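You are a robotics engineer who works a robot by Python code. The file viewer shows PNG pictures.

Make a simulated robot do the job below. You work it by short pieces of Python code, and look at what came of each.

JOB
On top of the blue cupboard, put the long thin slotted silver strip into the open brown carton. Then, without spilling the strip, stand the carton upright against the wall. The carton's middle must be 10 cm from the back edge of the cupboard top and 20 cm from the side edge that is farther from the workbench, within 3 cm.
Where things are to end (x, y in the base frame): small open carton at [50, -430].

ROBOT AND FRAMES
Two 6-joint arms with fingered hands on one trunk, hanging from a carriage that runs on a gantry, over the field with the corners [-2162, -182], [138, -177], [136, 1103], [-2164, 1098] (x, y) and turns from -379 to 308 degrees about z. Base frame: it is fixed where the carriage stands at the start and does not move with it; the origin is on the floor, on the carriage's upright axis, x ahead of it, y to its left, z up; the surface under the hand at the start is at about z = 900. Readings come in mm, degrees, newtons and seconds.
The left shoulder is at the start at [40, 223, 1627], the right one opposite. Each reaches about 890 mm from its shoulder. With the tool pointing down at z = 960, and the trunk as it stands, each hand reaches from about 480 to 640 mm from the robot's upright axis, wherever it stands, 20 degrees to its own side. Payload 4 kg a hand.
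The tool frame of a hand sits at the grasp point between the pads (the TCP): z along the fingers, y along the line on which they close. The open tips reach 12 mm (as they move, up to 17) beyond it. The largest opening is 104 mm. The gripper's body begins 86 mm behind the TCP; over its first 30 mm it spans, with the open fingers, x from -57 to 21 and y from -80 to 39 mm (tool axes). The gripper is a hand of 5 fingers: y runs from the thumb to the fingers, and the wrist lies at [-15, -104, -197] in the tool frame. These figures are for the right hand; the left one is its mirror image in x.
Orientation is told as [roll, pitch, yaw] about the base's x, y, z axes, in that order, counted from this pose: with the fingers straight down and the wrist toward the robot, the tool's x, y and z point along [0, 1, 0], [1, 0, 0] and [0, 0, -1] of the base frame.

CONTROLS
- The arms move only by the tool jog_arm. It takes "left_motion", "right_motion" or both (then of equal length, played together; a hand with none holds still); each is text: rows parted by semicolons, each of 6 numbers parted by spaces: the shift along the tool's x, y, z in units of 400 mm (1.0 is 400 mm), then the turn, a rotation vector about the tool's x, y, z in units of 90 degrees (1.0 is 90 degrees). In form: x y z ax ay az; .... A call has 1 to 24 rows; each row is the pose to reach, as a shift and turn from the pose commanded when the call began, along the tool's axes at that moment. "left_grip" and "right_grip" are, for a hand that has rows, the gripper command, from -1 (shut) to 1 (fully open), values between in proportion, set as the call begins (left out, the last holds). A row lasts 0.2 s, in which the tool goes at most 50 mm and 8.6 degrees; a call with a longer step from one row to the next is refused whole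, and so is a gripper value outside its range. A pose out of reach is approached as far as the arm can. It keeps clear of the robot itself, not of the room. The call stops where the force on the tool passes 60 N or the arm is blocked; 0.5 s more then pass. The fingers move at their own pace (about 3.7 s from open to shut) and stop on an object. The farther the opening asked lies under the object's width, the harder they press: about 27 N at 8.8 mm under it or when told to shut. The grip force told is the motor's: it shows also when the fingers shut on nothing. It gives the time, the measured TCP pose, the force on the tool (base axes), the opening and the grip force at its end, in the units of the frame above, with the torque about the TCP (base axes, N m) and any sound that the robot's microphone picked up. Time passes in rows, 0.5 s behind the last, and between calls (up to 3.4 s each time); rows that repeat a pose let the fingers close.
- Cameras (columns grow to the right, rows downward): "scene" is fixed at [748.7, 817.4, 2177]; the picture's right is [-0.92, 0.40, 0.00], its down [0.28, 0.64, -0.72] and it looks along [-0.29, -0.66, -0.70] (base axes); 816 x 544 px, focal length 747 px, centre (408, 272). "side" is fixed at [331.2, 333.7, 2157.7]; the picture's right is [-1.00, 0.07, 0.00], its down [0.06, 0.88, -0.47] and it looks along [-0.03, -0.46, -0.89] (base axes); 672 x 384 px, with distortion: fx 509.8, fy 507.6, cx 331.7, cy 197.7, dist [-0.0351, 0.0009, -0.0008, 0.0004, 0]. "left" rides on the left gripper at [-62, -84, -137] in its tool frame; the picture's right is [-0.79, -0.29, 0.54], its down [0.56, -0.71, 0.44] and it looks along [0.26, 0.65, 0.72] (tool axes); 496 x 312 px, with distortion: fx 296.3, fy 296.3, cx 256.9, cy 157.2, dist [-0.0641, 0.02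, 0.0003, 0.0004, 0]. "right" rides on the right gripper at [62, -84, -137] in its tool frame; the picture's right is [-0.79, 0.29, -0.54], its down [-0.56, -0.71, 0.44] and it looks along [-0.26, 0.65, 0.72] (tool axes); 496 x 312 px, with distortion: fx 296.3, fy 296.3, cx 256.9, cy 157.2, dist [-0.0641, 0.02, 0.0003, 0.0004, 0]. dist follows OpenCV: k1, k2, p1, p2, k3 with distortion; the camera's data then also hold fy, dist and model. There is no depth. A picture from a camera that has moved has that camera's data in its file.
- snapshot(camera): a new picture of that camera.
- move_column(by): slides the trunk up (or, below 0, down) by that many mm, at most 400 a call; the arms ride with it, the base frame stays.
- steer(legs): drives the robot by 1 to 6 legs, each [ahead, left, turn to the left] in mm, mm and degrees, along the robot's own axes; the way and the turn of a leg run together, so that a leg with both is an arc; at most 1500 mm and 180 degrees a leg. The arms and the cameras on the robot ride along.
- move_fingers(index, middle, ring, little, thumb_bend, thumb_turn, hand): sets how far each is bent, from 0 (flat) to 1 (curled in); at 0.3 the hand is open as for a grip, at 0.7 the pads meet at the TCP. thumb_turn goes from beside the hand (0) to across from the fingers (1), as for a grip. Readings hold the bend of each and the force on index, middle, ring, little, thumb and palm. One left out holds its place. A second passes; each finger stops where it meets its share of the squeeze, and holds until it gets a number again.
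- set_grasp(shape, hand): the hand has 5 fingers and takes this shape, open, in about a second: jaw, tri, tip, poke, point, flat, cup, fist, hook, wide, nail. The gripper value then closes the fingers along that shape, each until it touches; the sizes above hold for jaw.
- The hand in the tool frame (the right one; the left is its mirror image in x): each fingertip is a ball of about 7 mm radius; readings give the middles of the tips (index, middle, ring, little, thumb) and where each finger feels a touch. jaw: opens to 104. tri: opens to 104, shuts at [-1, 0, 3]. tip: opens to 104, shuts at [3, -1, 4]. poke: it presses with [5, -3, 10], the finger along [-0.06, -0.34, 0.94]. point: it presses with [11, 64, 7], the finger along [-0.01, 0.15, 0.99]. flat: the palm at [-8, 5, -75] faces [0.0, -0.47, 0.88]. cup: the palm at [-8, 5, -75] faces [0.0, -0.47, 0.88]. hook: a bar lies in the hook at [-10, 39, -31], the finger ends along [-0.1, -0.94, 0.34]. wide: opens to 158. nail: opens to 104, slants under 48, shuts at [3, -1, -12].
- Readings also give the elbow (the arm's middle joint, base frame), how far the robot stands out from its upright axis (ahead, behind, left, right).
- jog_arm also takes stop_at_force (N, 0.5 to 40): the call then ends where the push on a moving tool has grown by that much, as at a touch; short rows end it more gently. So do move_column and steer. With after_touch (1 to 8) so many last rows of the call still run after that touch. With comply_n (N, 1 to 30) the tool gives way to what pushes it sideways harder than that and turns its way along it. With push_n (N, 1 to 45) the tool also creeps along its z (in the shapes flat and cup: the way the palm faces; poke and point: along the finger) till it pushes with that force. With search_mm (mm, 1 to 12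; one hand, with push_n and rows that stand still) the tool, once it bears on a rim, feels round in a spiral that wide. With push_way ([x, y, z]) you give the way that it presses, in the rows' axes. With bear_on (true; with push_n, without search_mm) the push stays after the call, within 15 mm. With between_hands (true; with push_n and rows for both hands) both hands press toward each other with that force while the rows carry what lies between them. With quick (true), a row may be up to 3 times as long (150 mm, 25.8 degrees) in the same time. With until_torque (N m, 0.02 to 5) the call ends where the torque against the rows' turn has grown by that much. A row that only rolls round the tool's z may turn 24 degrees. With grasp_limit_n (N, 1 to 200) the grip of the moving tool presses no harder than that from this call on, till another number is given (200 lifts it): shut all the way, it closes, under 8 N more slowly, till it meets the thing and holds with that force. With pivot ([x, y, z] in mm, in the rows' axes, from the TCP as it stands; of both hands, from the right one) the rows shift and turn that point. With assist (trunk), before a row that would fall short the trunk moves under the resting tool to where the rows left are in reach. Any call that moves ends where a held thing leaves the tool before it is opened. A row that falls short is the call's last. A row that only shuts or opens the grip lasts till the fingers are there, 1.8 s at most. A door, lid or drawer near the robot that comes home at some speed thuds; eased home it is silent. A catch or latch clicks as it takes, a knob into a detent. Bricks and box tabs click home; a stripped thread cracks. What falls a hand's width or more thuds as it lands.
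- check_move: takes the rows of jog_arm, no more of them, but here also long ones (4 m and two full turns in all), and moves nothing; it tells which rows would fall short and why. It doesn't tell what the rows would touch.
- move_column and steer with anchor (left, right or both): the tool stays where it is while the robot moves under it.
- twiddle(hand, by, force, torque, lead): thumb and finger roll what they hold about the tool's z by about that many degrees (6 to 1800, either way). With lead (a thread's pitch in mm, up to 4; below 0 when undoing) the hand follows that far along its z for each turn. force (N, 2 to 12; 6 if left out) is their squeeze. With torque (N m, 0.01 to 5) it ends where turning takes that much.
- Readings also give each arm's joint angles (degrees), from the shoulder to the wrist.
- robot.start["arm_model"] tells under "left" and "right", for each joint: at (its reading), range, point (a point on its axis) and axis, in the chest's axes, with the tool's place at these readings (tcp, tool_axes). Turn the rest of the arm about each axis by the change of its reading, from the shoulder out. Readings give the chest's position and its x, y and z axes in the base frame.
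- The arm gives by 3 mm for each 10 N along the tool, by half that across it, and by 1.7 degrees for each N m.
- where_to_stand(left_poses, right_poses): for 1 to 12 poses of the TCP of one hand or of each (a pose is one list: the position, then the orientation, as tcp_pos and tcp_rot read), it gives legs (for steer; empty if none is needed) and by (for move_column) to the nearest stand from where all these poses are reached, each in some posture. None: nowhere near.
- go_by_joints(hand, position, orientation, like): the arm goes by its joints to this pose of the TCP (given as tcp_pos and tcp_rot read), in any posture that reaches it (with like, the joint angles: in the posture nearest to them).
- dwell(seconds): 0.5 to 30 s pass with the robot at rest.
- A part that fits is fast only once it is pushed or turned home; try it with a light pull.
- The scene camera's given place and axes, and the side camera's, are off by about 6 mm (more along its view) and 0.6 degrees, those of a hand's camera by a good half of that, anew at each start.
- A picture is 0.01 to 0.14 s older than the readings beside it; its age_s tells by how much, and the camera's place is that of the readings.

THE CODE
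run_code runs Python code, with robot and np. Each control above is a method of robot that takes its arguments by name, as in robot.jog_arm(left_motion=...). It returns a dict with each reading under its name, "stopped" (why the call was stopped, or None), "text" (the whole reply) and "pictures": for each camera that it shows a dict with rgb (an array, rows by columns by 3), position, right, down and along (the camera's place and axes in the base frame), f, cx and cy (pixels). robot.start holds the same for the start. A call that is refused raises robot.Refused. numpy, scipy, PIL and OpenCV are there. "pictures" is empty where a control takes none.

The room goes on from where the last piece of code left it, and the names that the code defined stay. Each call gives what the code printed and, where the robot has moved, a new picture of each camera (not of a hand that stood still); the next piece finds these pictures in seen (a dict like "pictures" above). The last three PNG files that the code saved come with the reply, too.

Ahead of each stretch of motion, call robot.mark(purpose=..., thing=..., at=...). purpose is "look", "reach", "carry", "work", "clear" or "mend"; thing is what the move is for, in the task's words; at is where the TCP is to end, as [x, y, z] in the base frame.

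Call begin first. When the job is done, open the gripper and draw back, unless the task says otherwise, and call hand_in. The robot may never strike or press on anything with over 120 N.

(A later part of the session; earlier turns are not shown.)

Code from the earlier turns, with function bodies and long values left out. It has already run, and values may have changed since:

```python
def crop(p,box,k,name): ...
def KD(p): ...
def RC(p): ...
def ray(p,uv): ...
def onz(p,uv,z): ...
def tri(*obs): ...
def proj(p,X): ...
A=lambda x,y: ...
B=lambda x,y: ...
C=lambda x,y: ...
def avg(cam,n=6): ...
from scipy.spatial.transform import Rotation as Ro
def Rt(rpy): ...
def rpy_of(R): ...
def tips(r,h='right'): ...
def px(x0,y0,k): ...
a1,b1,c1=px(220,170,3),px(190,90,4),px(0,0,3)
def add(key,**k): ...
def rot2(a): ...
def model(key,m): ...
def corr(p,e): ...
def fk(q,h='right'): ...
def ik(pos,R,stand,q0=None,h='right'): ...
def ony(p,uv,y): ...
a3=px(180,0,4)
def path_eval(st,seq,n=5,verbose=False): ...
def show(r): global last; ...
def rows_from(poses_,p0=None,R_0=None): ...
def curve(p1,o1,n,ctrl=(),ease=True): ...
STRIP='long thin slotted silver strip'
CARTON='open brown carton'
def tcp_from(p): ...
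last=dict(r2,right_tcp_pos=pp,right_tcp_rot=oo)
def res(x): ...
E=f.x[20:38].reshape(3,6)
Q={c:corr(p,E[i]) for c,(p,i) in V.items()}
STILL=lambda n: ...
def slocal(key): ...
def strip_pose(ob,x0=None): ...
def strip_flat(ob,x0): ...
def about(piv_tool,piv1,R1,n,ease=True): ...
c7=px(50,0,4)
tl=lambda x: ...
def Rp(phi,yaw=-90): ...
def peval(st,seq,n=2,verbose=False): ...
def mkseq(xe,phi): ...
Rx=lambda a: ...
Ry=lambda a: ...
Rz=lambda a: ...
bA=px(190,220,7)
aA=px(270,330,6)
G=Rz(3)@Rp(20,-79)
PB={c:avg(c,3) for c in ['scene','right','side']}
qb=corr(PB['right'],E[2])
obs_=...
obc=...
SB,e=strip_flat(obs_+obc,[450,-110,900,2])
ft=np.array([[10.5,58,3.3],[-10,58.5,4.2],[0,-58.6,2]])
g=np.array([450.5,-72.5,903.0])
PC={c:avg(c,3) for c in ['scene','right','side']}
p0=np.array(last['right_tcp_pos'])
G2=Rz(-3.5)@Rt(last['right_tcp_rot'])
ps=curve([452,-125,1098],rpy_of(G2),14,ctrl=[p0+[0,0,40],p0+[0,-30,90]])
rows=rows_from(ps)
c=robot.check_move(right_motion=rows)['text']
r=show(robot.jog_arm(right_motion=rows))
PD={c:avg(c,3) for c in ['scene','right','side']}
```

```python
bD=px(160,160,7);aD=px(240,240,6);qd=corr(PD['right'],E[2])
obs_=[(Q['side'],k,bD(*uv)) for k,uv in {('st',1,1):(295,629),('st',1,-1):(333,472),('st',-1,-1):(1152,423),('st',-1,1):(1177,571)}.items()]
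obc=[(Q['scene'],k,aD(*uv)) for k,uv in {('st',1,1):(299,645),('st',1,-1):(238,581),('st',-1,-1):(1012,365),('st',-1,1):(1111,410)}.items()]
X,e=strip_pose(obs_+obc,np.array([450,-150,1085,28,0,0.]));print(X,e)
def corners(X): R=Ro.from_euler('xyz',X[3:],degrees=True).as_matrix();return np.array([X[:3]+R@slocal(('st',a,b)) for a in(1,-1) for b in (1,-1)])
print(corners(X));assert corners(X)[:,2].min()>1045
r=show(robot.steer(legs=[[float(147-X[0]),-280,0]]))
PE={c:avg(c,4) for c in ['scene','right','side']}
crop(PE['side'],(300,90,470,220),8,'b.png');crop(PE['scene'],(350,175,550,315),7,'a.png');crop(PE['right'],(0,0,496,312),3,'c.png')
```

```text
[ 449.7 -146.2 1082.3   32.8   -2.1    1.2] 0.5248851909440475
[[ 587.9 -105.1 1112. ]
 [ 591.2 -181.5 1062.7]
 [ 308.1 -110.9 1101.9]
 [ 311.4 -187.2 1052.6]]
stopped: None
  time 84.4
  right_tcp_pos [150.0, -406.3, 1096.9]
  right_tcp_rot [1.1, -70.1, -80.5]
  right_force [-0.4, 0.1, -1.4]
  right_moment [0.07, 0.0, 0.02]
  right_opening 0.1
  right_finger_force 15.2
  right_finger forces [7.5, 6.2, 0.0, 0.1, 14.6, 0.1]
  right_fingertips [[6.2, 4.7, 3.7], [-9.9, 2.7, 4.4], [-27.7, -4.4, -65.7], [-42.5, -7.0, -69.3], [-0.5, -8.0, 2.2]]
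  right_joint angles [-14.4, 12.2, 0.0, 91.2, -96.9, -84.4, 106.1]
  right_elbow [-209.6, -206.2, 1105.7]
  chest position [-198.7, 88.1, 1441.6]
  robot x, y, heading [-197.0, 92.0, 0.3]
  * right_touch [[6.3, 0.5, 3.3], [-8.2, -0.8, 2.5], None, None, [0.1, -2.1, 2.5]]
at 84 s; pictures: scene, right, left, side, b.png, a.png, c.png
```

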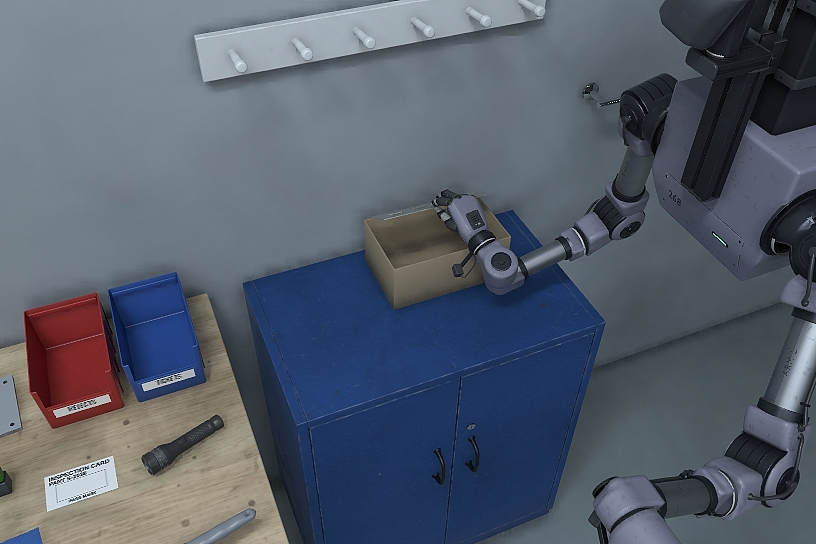

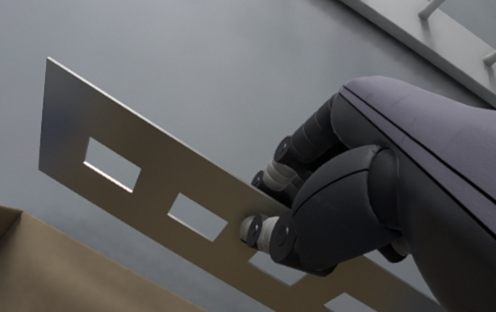

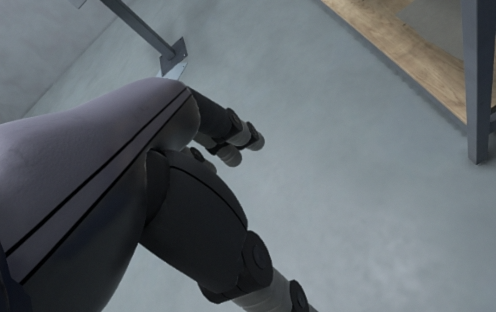

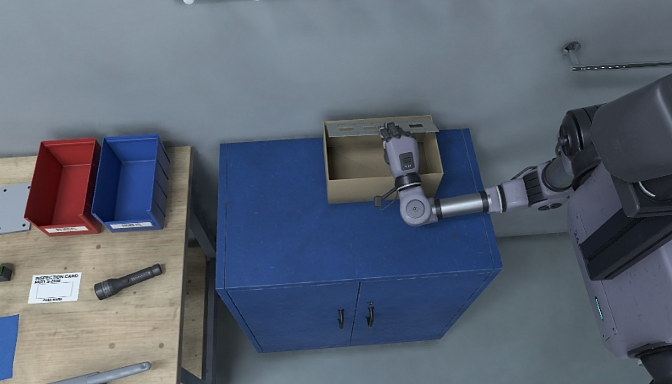

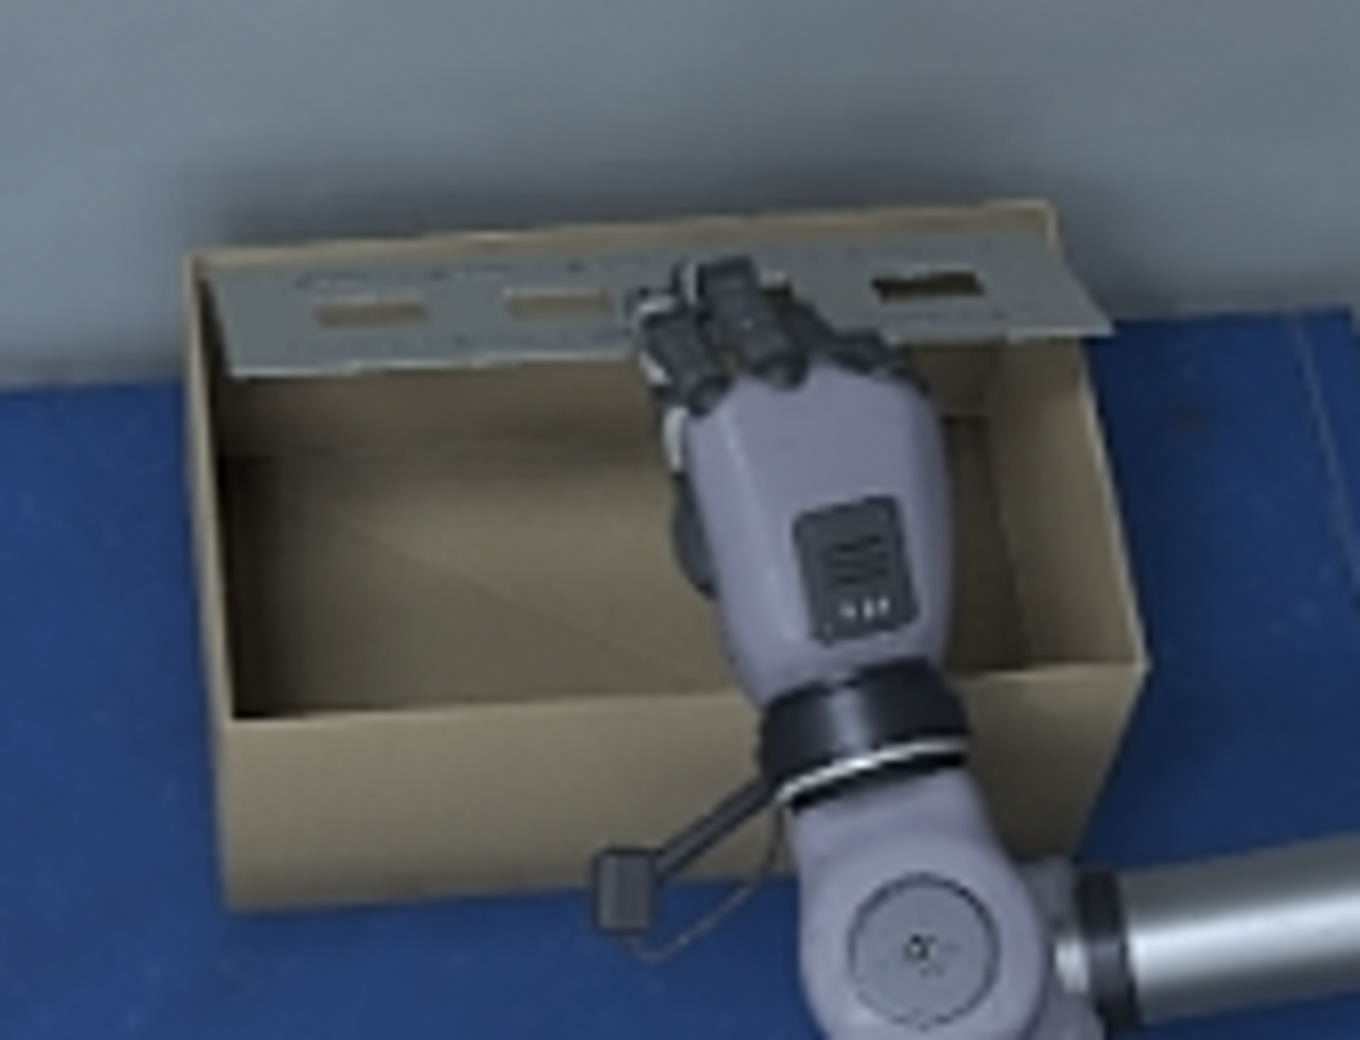

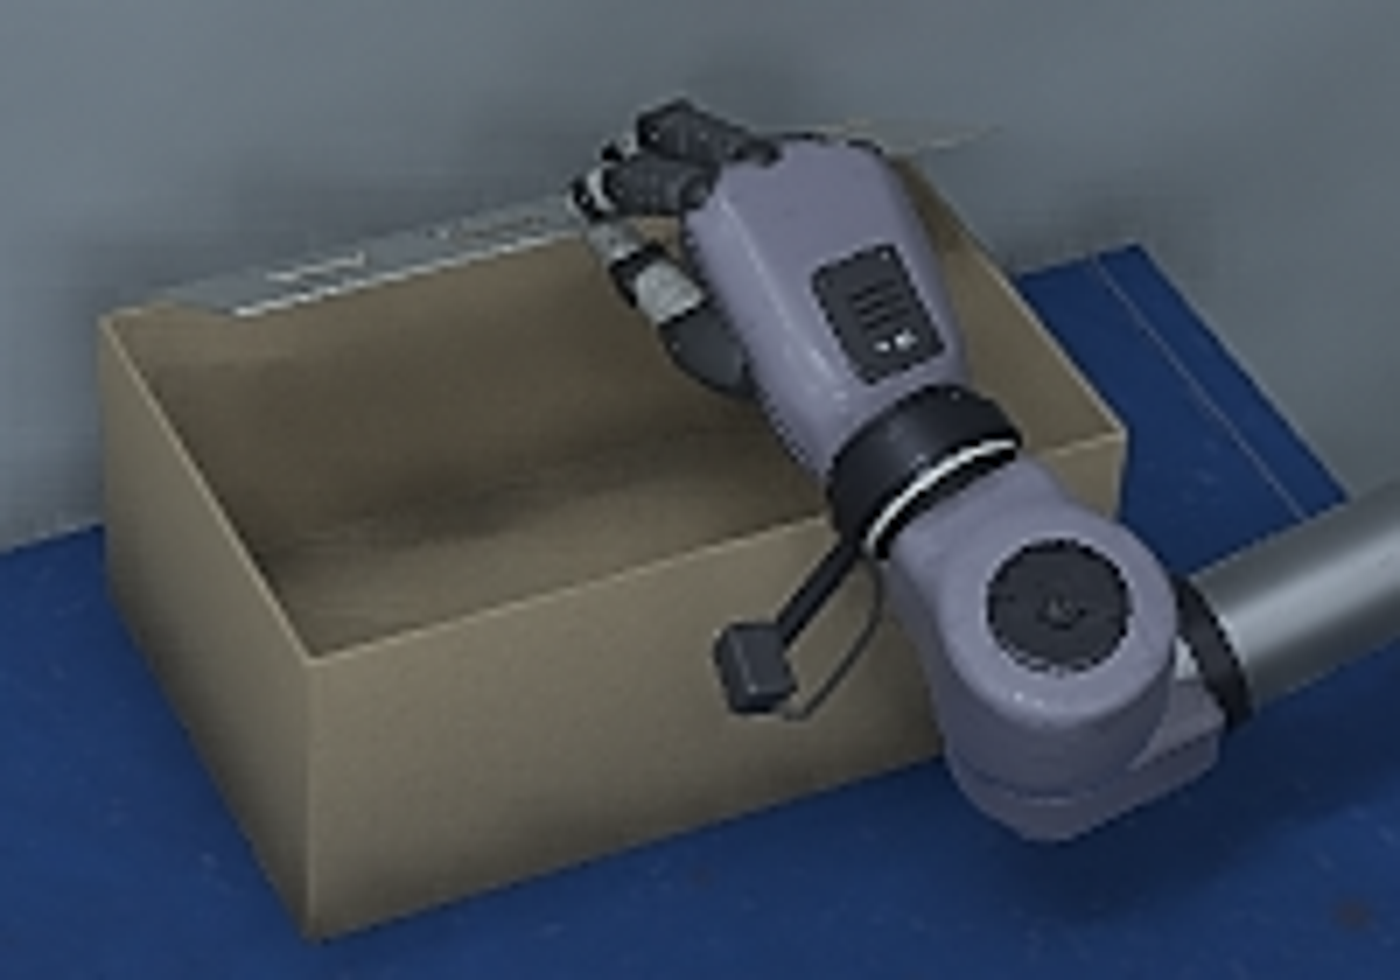

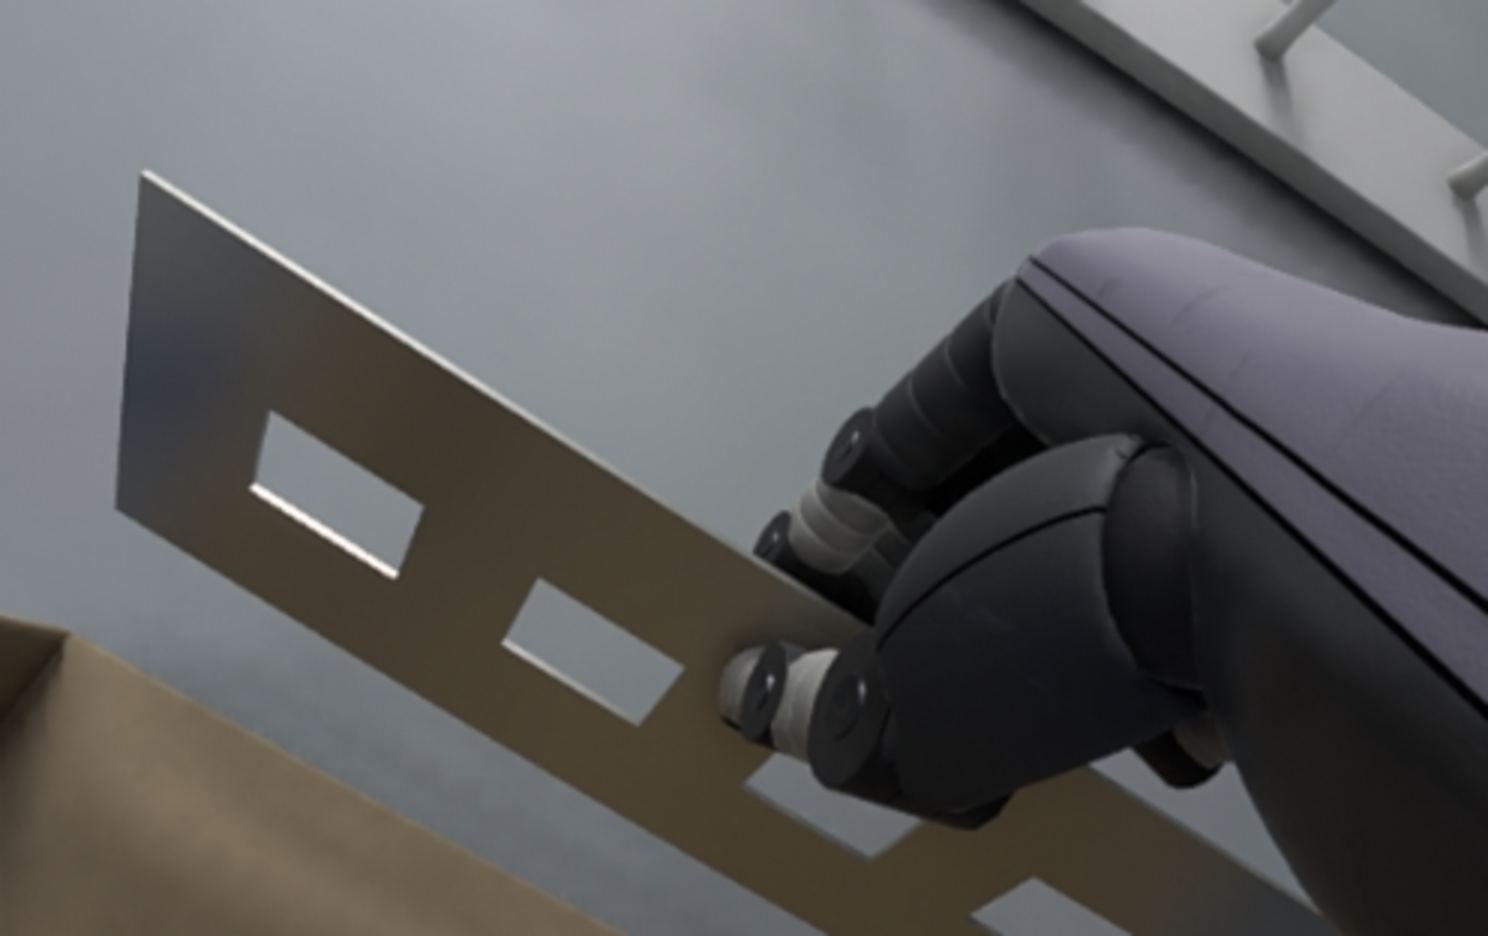

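```python
bE=px(300,90,8);aE=px(350,175,7);qe=corr(PE['right'],E[2])
obs_=[(Q['side'],k,bE(*uv)) for k,uv in {('st',1,1):(232,378),('st',1,-1):(208,274),('st',-1,-1):(1041,232),('st',-1,1):(1114,332)}.items()]
obc=[(Q['scene'],k,aE(*uv)) for k,uv in {('st',1,1):(232,316),('st',-1,1):(1000,131)}.items()]
obh=[(qe,k,c1(*uv)) for k,uv in {('st',1,1):(142,172),('st',1,-1):(116,508),('win',3,1,1):(270,409),('win',3,1,-1):(250,488),('win',3,-1,-1):(397,578),('win',3,-1,1):(424,507),('win',2,1,1):(540,576),('win',2,1,-1):(501,643),('win',2,-1,-1):(639,725),('win',2,-1,1):(685,667),('win',1,1,-1):(743,786),('win',1,-1,-1):(872,859),('win',0,1,1):(1033,876),('win',0,1,-1):(970,916)}.items()]
x0=X+[-300,-282,0,0,0,0]
print(strip_pose(obs_+obc,x0),strip_pose(obh,x0));XE,e=strip_pose(obs_+obc+obh,x0);print(XE,e);print(corners(XE))
print('inner rim',[onz(Q['side'],bE(*u),1029) for u in [(196,262),(236,717),(1134,660),(1046,210)]])
print('outer rim',[onz(Q['side'],bE(*u),1029) for u in [(185,250),(226,728),(1148,667),(1054,199)]])
print(tri((qe,c1(69,632)),(Q['side'],bE(192,256)),(Q['scene'],aE(104,319))))
Rh=Rt(last['right_tcp_rot']);Rs_=Ro.from_euler('xyz',XE[3:],degrees=True).as_matrix()
hold_p=Rh.T@(XE[:3]-last['right_tcp_pos']);hold_R=Rh.T@Rs_
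def hand_for(ylow,zlow,roll,xc=147):
    R=Ro.from_euler('xyz',[roll,0,0.5],degrees=True).as_matrix();c=np.array([xc,ylow,zlow])+R@[0,45.4,0]
    H=R@hold_R.T;return c-H@hold_p,H
body={'cam':[62,-84,-137],'flange under':[-15,-97,-134],'thumb MP open':[0,-52,-42],'thumb base':[0,-50,-80],'wrist':[-15,-104,-197],'fing':[0,52,-35]}
for roll in (75,80,85):
    p,H=hand_for(-450,903,roll);print(roll,p,rpy_of(H),{k:(p+H@v).round() for k,v in body.items()})
    print(peval((-199,88,1441,0),[(np.array(last['right_tcp_pos']),Rh),hand_for(-455,1020,55),(p,H)],4,True))
```

```text
(array([ 150.1, -430.8, 1078.2,   33.6,   -1.5,    0.9]), np.float64(0.6283044844233245)) (array([ 150.9, -427.3, 1078.5,   33.2,   -1.3,    1.1]), np.float64(1.3671289463702863))
[ 150.9 -427.6 1078.6   33.4   -1.3    1. ] 1.510433641474691
[[ 289.7 -387.1 1106.8]
 [ 292.2 -463.  1056.8]
 [   9.7 -392.2 1100.4]
 [  12.2 -468.  1050.4]]
inner rim [array([ 294.1, -491.9, 1029. ]), array([ 292.4, -312.4, 1029. ]), array([   1.8, -314.2, 1029. ]), array([   1.5, -494.7, 1029. ])]
outer rim [array([ 297.5, -497.2, 1029. ]), array([ 295.8, -308.5, 1029. ]), array([  -2.3, -311.3, 1029. ]), array([  -2. , -499.2, 1029. ])]
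(array([ 296. , -496.3, 1026.4]), array([1.6, 0.8, 1. ]))
75 [ 146.7 -434.5  974.7] [  6.4 -28.6 -84.8] {'cam': array([ 180., -289., 1060.]), 'flange under': array([ 104., -290., 1044.]), 'thumb MP open': array([ 136., -370.,  986.]), 'thumb base': array([ 130., -354., 1021.]), 'wrist': array([  93., -254., 1095.]), 'fing': array([ 145., -464., 1030.])}
   [ 146.5 -415.9 1082.1] [-15.   12.6   0.  103.8 -73.6 -83.   93.6] 0.0 elbow [-216.8 -210.  1108.8] wrist [  92.9 -204.9 1133.5]
   [ 146.7 -434.5  974.7] [-15.3  16.3   0.   96.8 -51.1 -78.4 100.7] 0.0 elbow [-217.1 -231.5 1114.5] wrist [  93.4 -253.8 1095.3]
[  30.6 -231.5 1107.4   78.4]
80 [ 146.8 -440.8  975.8] [  6.8 -23.6 -85. ] {'cam': array([ 180., -303., 1074.]), 'flange under': array([ 104., -303., 1057.]), 'thumb MP open': array([ 136., -377.,  993.]), 'thumb base': array([ 131., -364., 1029.]), 'wrist': array([  94., -272., 1112.]), 'fing': array([ 146., -475., 1028.])}
   [ 146.5 -415.9 1082.1] [-15.   12.6   0.  103.8 -73.6 -83.   93.6] 0.0 elbow [-216.8 -210.  1108.8] wrist [  92.9 -204.9 1133.5]
   [ 146.8 -440.8  975.8] [-15.8  19.4   0.   99.8 -42.7 -79.9  99. ] 0.0 elbow [-218.  -249.5 1120.5] wrist [  93.5 -271.4 1111.8]
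[  30.6 -249.5 1107.4   79.9]
85 [ 146.9 -447.2  976.3] [  7.2 -18.6 -85.2] {'cam': array([ 180., -318., 1086.]), 'flange under': array([ 104., -317., 1070.]), 'thumb MP open': array([ 136., -385.,  999.]), 'thumb base': array([ 131., -376., 1036.]), 'wrist': array([  94., -291., 1127.]), 'fing': array([ 146., -486., 1026.])}
   [ 146.5 -415.9 1082.1] [-15.   12.6   0.  103.8 -73.6 -83.   93.6] 0.0 elbow [-216.8 -210.  1108.8] wrist [  92.9 -204.9 1133.5]
   [ 146.9 -447.2  976.3] [-16.3  23.2   0.  102.4 -34.1 -81.5  98.5] 0.0 elbow [-218.8 -270.5 1128.9] wrist [  93.7 -290.2 1126.6]
[  30.6 -270.5 1107.4   81.5]
at 84 s; pictures: none, as the robot has not moved
```

```python
p1,H1=hand_for(-460,1008,62,147.5)
robot.mark(purpose='carry',thing=STRIP,at=[147,-444,975])
r=show(robot.jog_arm(right_motion=rows_from(curve(p1,rpy_of(H1),7,ctrl=[[147,-415,1092]]))))
PF={c:avg(c,3) for c in ['scene','right','side']}
crop(PF['side'],(300,90,470,220),8,'b.png');crop(PF['right'],(0,0,496,312),3,'c.png');print(p1,rpy_of(H1))
```

```text
stopped: None
  time 86.9
  right_tcp_pos [148.4, -427.2, 1074.1]
  right_tcp_rot [5.2, -41.7, -84.0]
  right_force [-0.5, -0.5, -0.8]
  right_moment [-0.02, -0.01, -0.03]
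  right_opening 0.1
  right_finger_force 15.2
  right_finger forces [7.7, 6.2, 0.0, 0.0, 14.3, 0.0]
  right_fingertips [[6.7, 5.2, 3.0], [-9.9, 2.7, 4.4], [-27.7, -4.4, -65.7], [-42.5, -7.0, -69.3], [-0.5, -8.0, 2.2]]
  right_joint angles [-15.3, 16.1, 0.0, 106.7, -63.0, -84.6, 92.0]
  right_elbow [-214.1, -231.2, 1115.5]
  chest position [-197.7, 88.6, 1441.6]
  robot x, y, heading [-197.3, 94.5, 0.1]
  * right_touch [[5.6, 1.2, 3.1], [-8.8, -0.9, 3.3], None, None, [0.3, -1.3, 2.8]]
  * right joints allow a turn about the tool's z of [50.0, -70.0]
[ 147.1 -428.8 1074.4] [  5.  -41.5 -84. ]
at 87 s; pictures: scene, right, side, b.png, c.png
```

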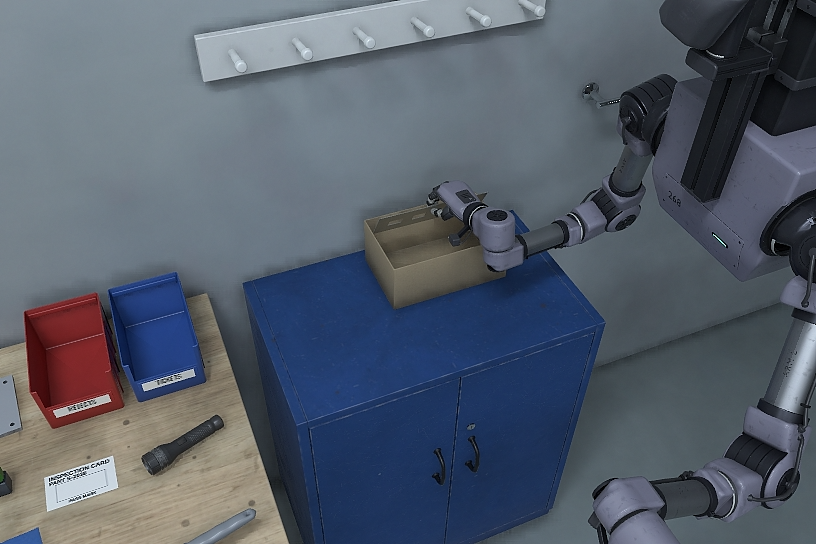

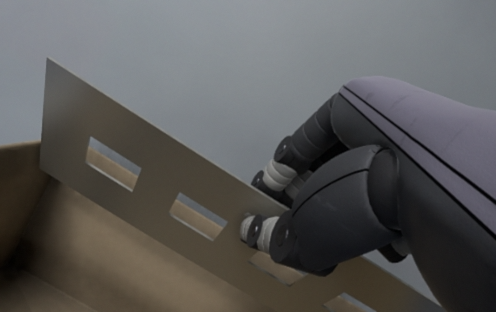

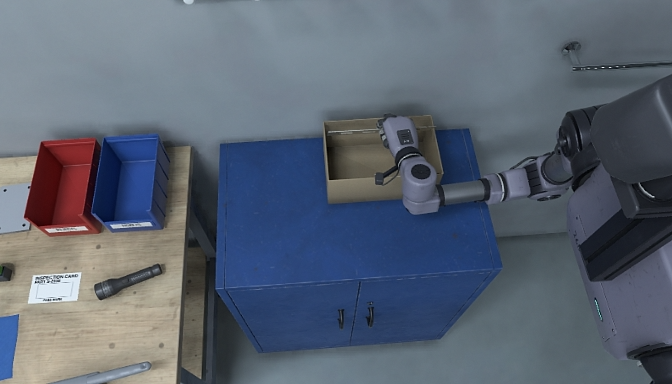

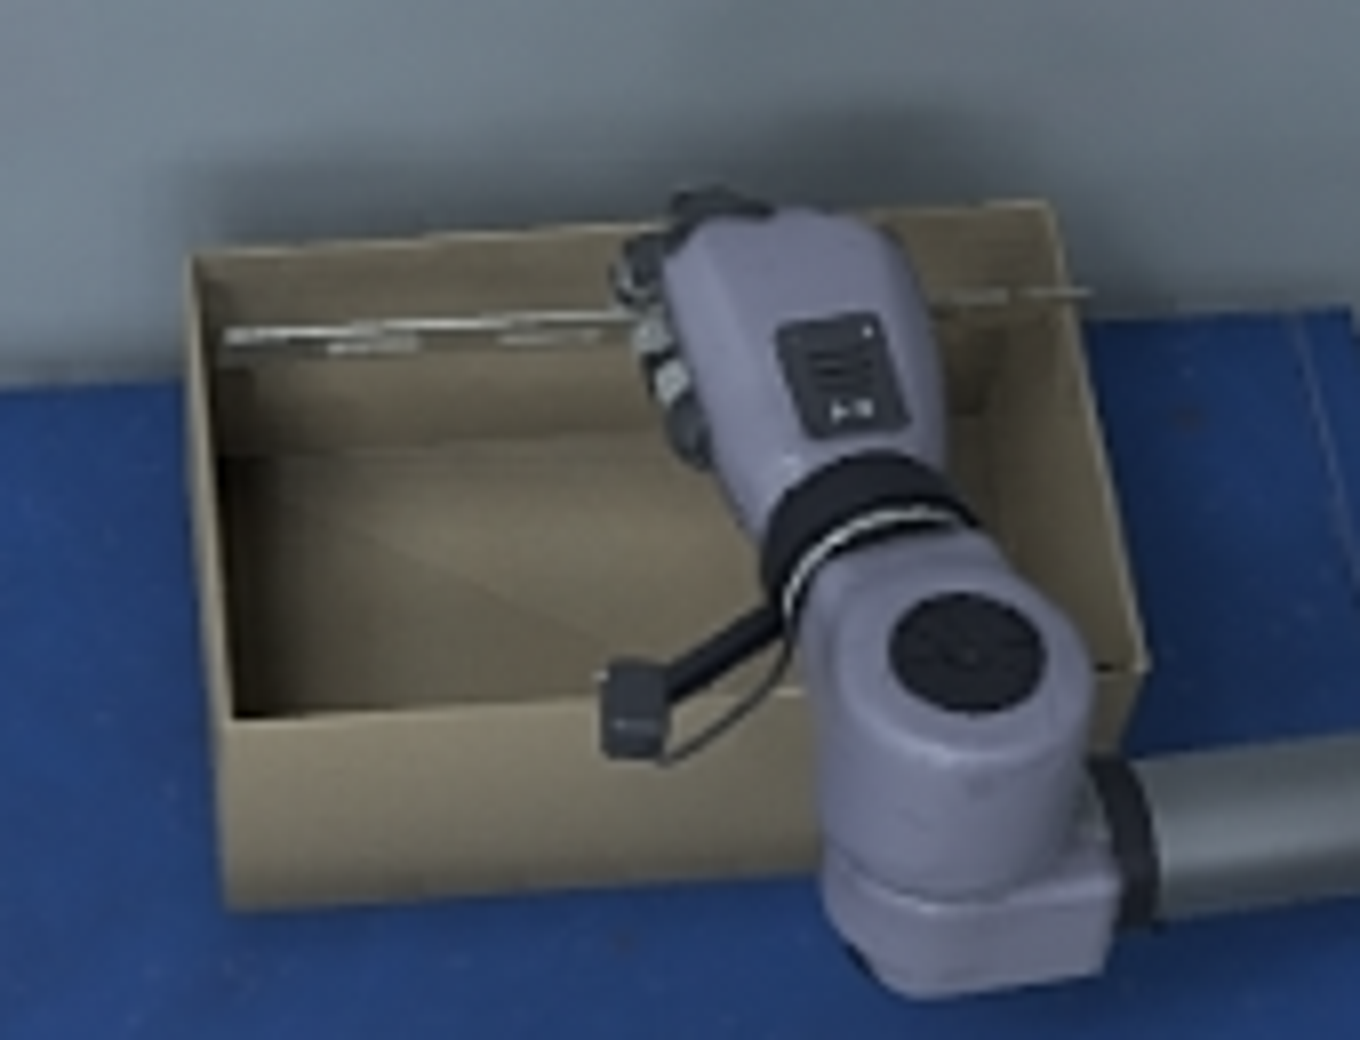

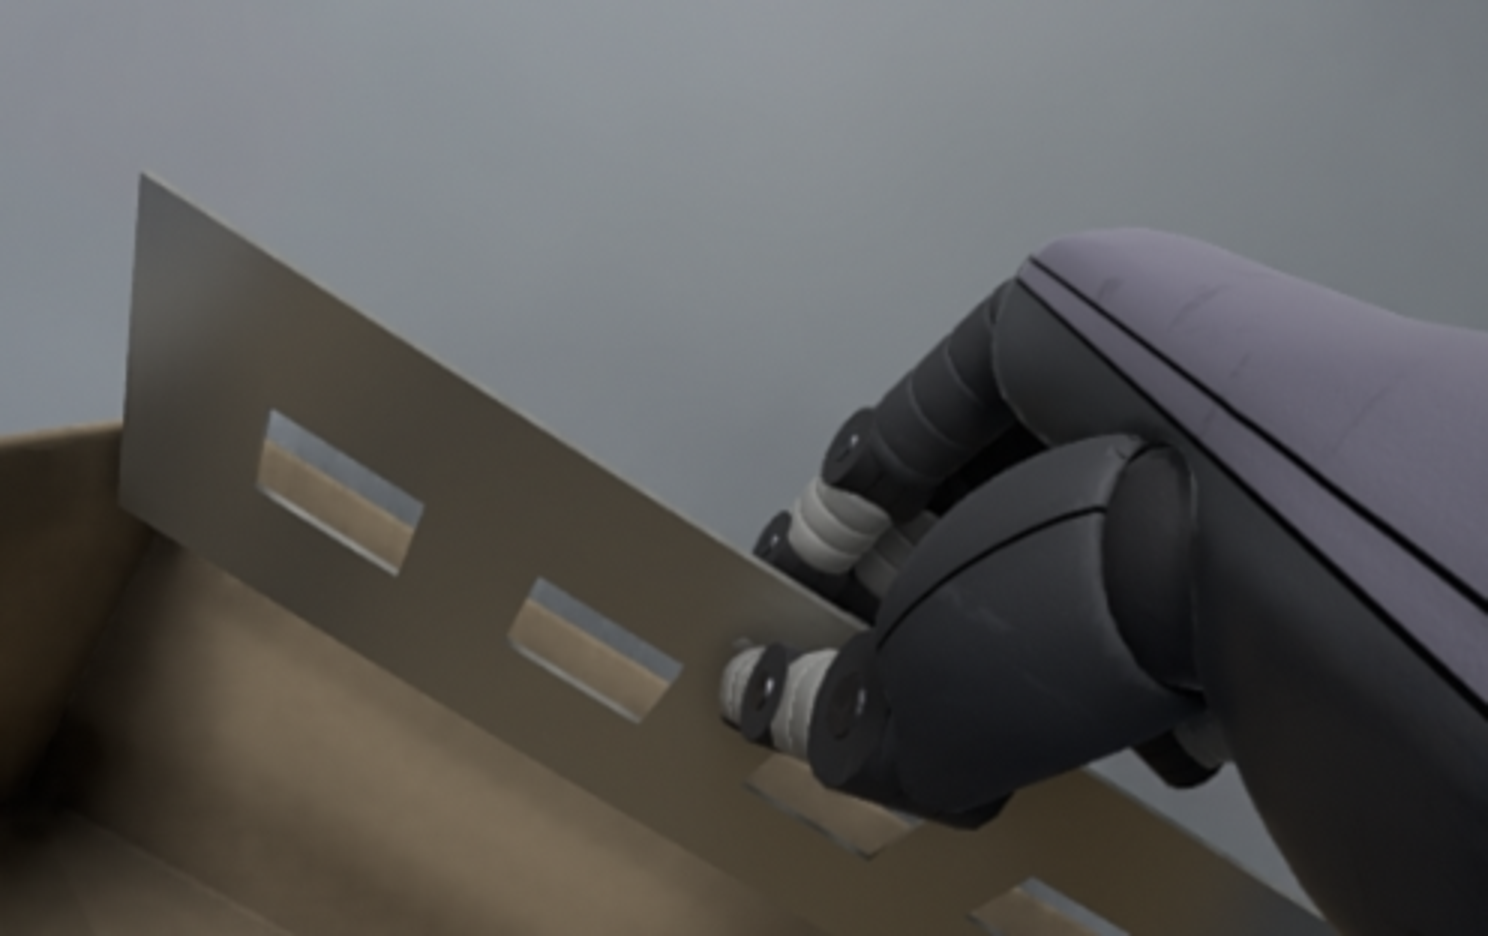

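```python
p2,H2=hand_for(-456,913,78,147.0)
r=show(robot.jog_arm(right_motion=rows_from(curve(p2,rpy_of(H2),8))))
r=show(robot.jog_arm(right_motion=rows_from(curve(p2-[0,0,12],rpy_of(H2),6,ease=False)),stop_at_force=2.5))
PG={c:avg(c,3) for c in ['scene','right','side']}
crop(PG['side'],(300,90,470,220),8,'b.png');crop(PG['right'],(0,0,496,312),3,'c.png');print(p2,rpy_of(H2))
```

```text
stopped: None
  time 88.8
  right_tcp_pos [146.1, -445.6, 984.9]
  right_tcp_rot [6.4, -25.3, -84.8]
  right_force [0.3, 0.3, -1.1]
  right_moment [0.0, 0.0, 0.02]
  right_opening 0.1
  right_finger_force 14.9
  right_finger forces [7.3, 6.1, 0.0, 0.0, 13.5, 0.1]
  right_fingertips [[5.3, 5.5, 3.6], [-9.9, 2.7, 4.4], [-27.7, -4.4, -65.7], [-42.5, -7.0, -69.3], [1.7, -6.5, 1.9]]
  right_joint angles [-16.6, 20.7, 0.0, 100.8, -43.4, -80.6, 99.1]
  right_elbow [-219.8, -256.3, 1124.7]
  chest position [-197.7, 88.7, 1441.6]
  robot x, y, heading [-197.3, 94.5, 0.1]
  * right_touch [[6.6, 0.7, 2.6], [-8.8, -0.8, 2.8], None, None, [-0.6, -2.0, 3.0]]
  * right joints allow a turn about the tool's z of [60.0, -90.0]
stopped: None
  time 90.3
  right_tcp_pos [147.5, -442.1, 974.6]
  right_tcp_rot [6.5, -25.5, -84.7]
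  right_force [-0.9, 0.3, 0.2]
  right_moment [-0.01, 0.0, 0.0]
  right_opening 0.0
  right_finger_force 15.3
  right_finger forces [7.5, 6.1, 0.1, 0.1, 13.8, 0.0]
  right_fingertips [[5.3, 5.5, 3.6], [-9.9, 2.7, 4.4], [-27.7, -4.4, -65.7], [-42.5, -7.0, -69.3], [-0.1, -7.1, 2.8]]
  right_joint angles [-16.0, 19.5, 0.0, 98.5, -44.8, -79.0, 100.1]
  right_elbow [-217.9, -246.9, 1119.3]
  chest position [-197.7, 88.8, 1441.6]
  robot x, y, heading [-197.3, 94.5, 0.1]
  * right_touch [[6.0, 1.3, 2.9], [-8.8, -0.5, 3.2], None, None, [0.1, -2.5, 3.5]]
  * right joints allow a turn about the tool's z of [70.0, -120.0]
[ 146.8 -444.3  985.4] [  6.7 -25.6 -85. ]
at 90 s; pictures: scene, right, side, b.png, c.png
```

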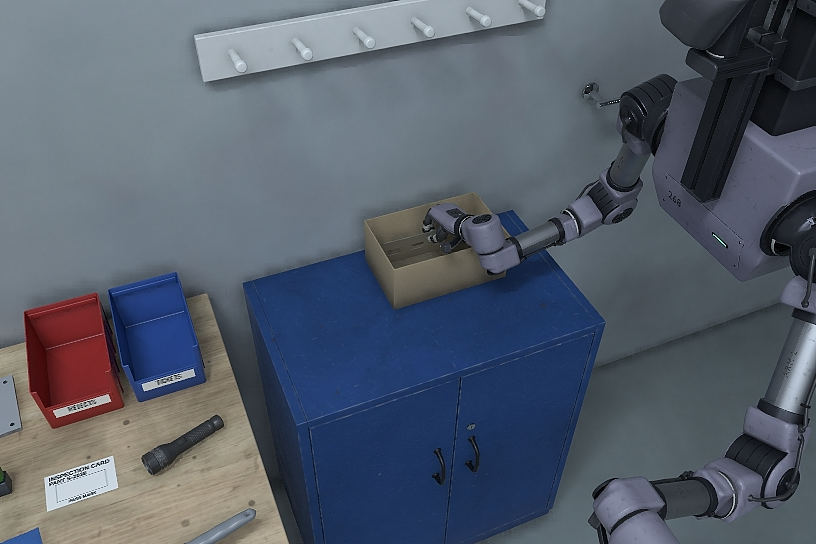

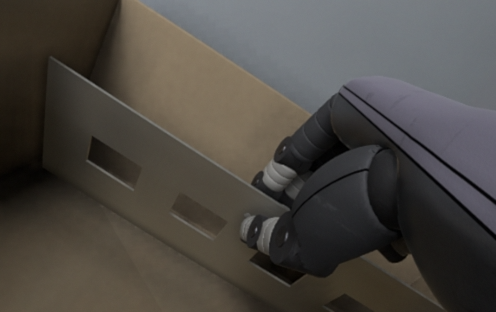

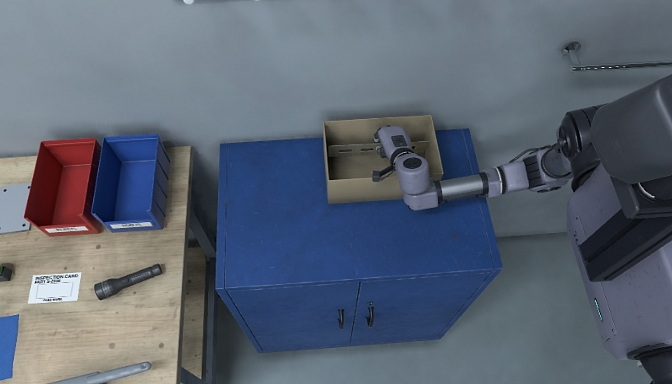

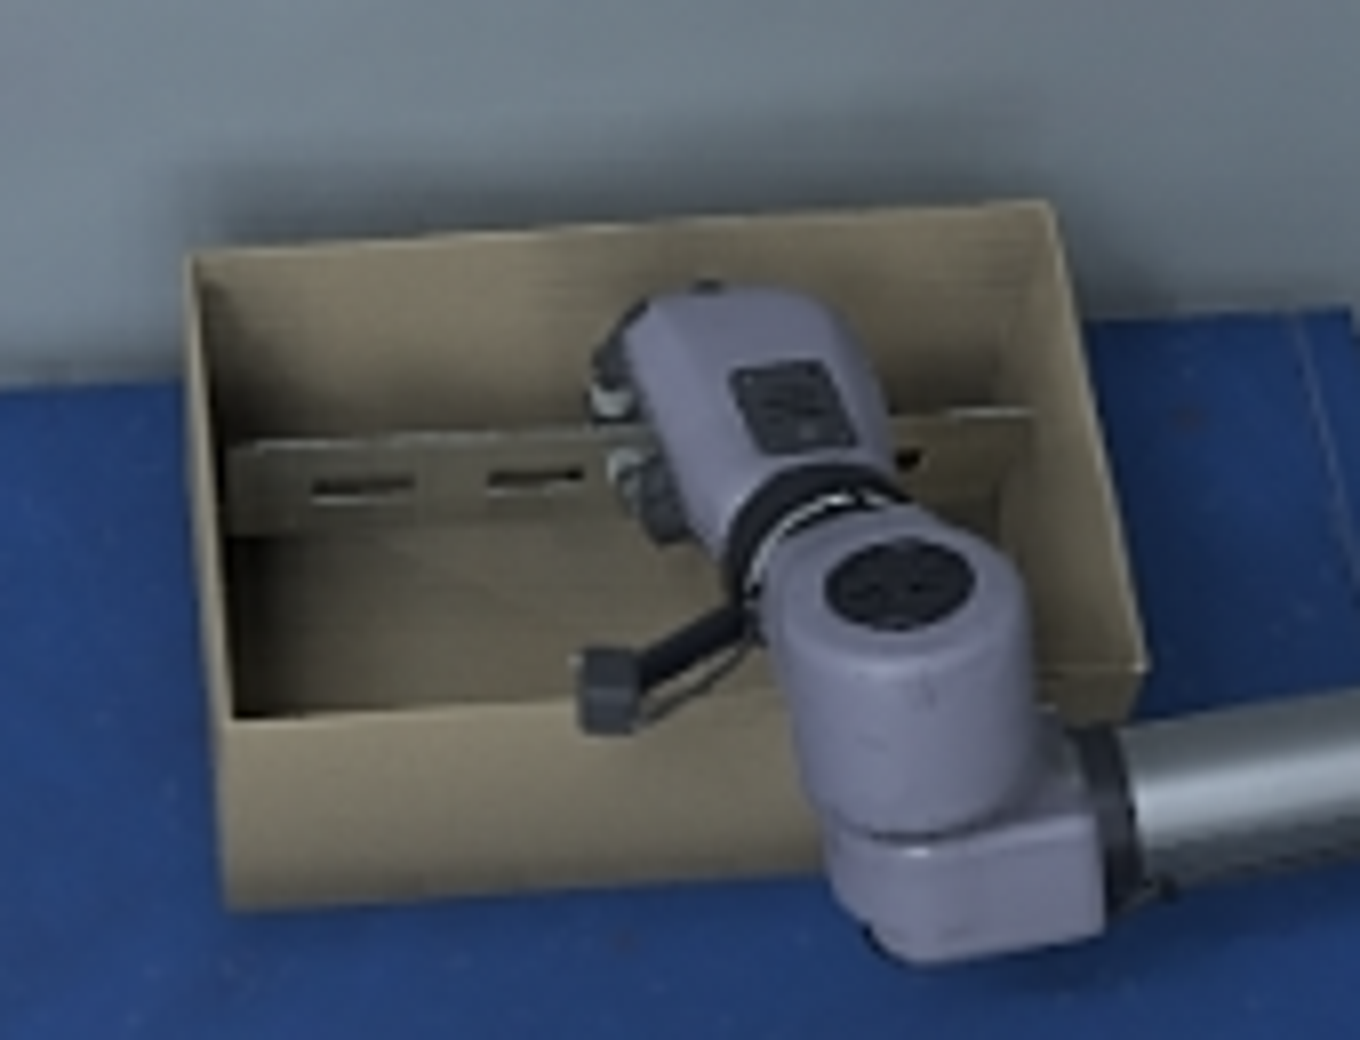

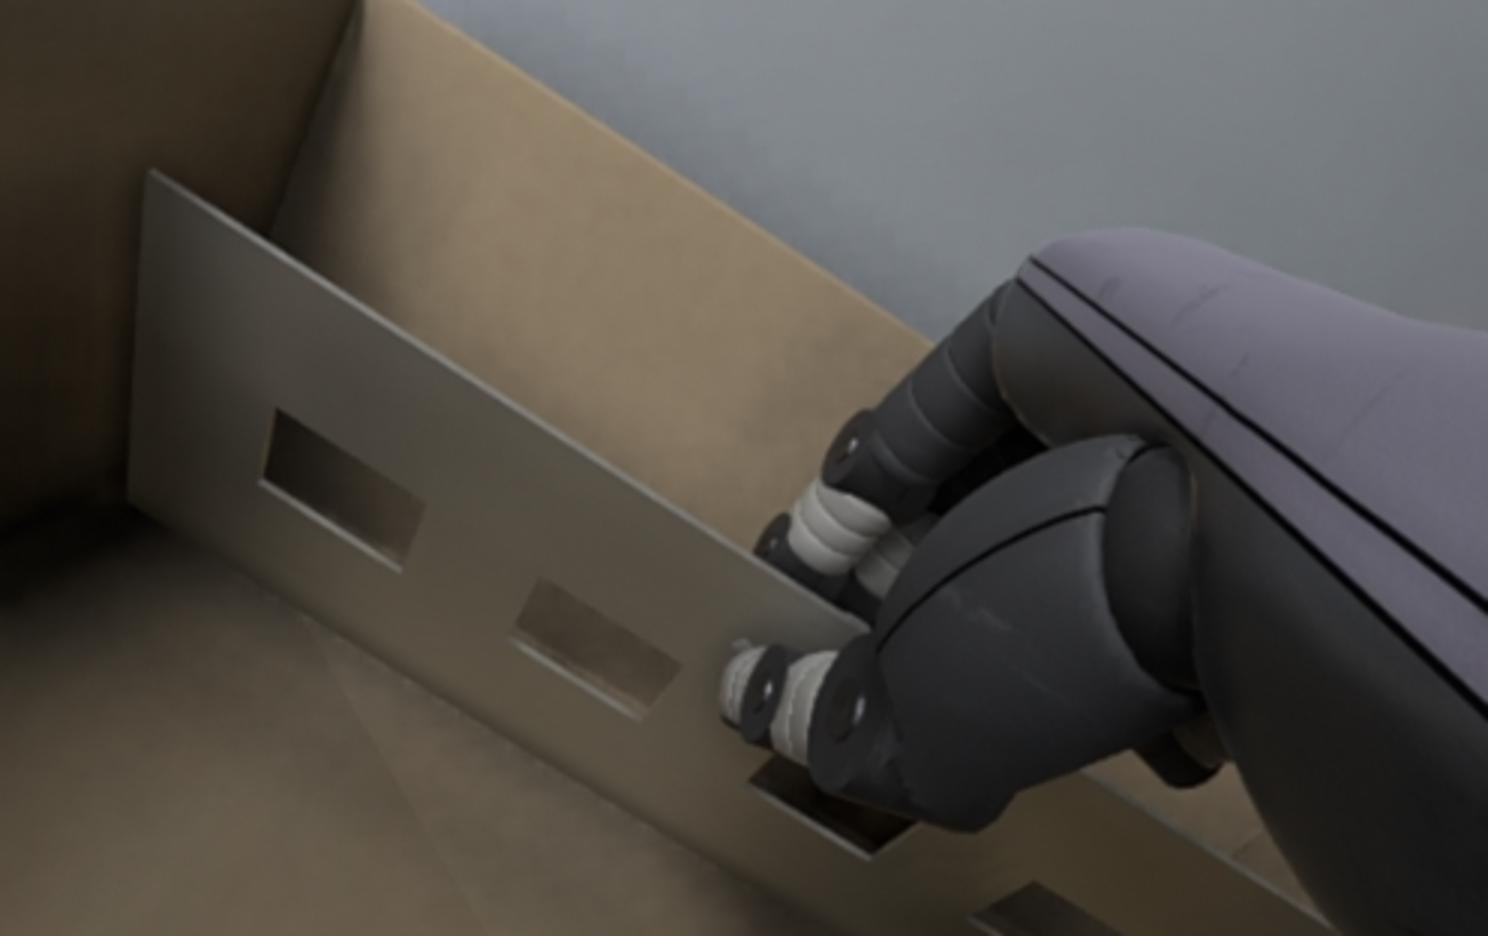

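```python
robot.mark(purpose='clear',thing=STRIP,at=[147,-425,975])
p0=np.array(last['right_tcp_pos'])
r=show(robot.jog_arm(right_motion=rows_from(curve(p0+[0,12,2],None,8,ctrl=[p0,p0])),right_grip=0.0))
_,HC=hand_for(-311,940,89);print(rpy_of(HC))
robot.mark(purpose='reach',thing=CARTON,at=[147,-311,1010])
ps=curve([147,-313,1058],rpy_of(HC),10,ctrl=[[147,-425,1050],[147,-380,1082]])
print(np.array([p+R@[0,-34,3] for p,R in ps]))
rows=rows_from(ps);c=robot.check_move(right_motion=rows)['text'];assert c.startswith('every row'),c
PH={c:avg(c,2) for c in ['right','side']}
crop(PH['side'],(300,90,470,220),8,'b.png');crop(PH['right'],(0,0,496,312),3,'c.png')
```

```text
stopped: None
  time 93.8
  right_tcp_pos [147.2, -429.6, 975.6]
  right_tcp_rot [6.5, -25.5, -84.7]
  right_force [0.7, 0.0, -0.6]
  right_moment [0.04, -0.02, -0.03]
  right_opening 52.6
  right_finger_force 0.1
  right_finger forces [0.0, 0.1, 0.0, 0.0, 0.0, 0.0]
  right_fingertips [[7.8, 33.5, 4.4], [-10.7, 33.6, 3.4], [-25.9, -6.7, -56.2], [-42.3, -9.5, -61.8], [0.2, -33.7, 2.9]]
  right_joint angles [-15.9, 17.5, 0.0, 99.4, -46.6, -79.5, 99.1]
  right_elbow [-218.6, -234.8, 1118.0]
  chest position [-197.7, 88.7, 1441.6]
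  robot x, y, heading [-197.3, 94.5, 0.1]
  * right joints allow a turn about the tool's z of [60.0, -120.0]
[  7.6 -14.6 -85.3]
[[ 144.8 -399.7  964.6]
 [ 144.8 -397.2  980.7]
 [ 144.7 -391.1 1001.6]
 [ 144.7 -380.1 1022.5]
 [ 144.7 -363.9 1039.2]
 [ 144.7 -343.5 1049.5]
 [ 144.7 -321.6 1053.1]
 [ 144.7 -301.3 1051.6]
 [ 144.7 -286.6 1048.2]
 [ 144.7 -280.9 1046.5]]
at 94 s; pictures: scene, right, side, b.png, c.png
```

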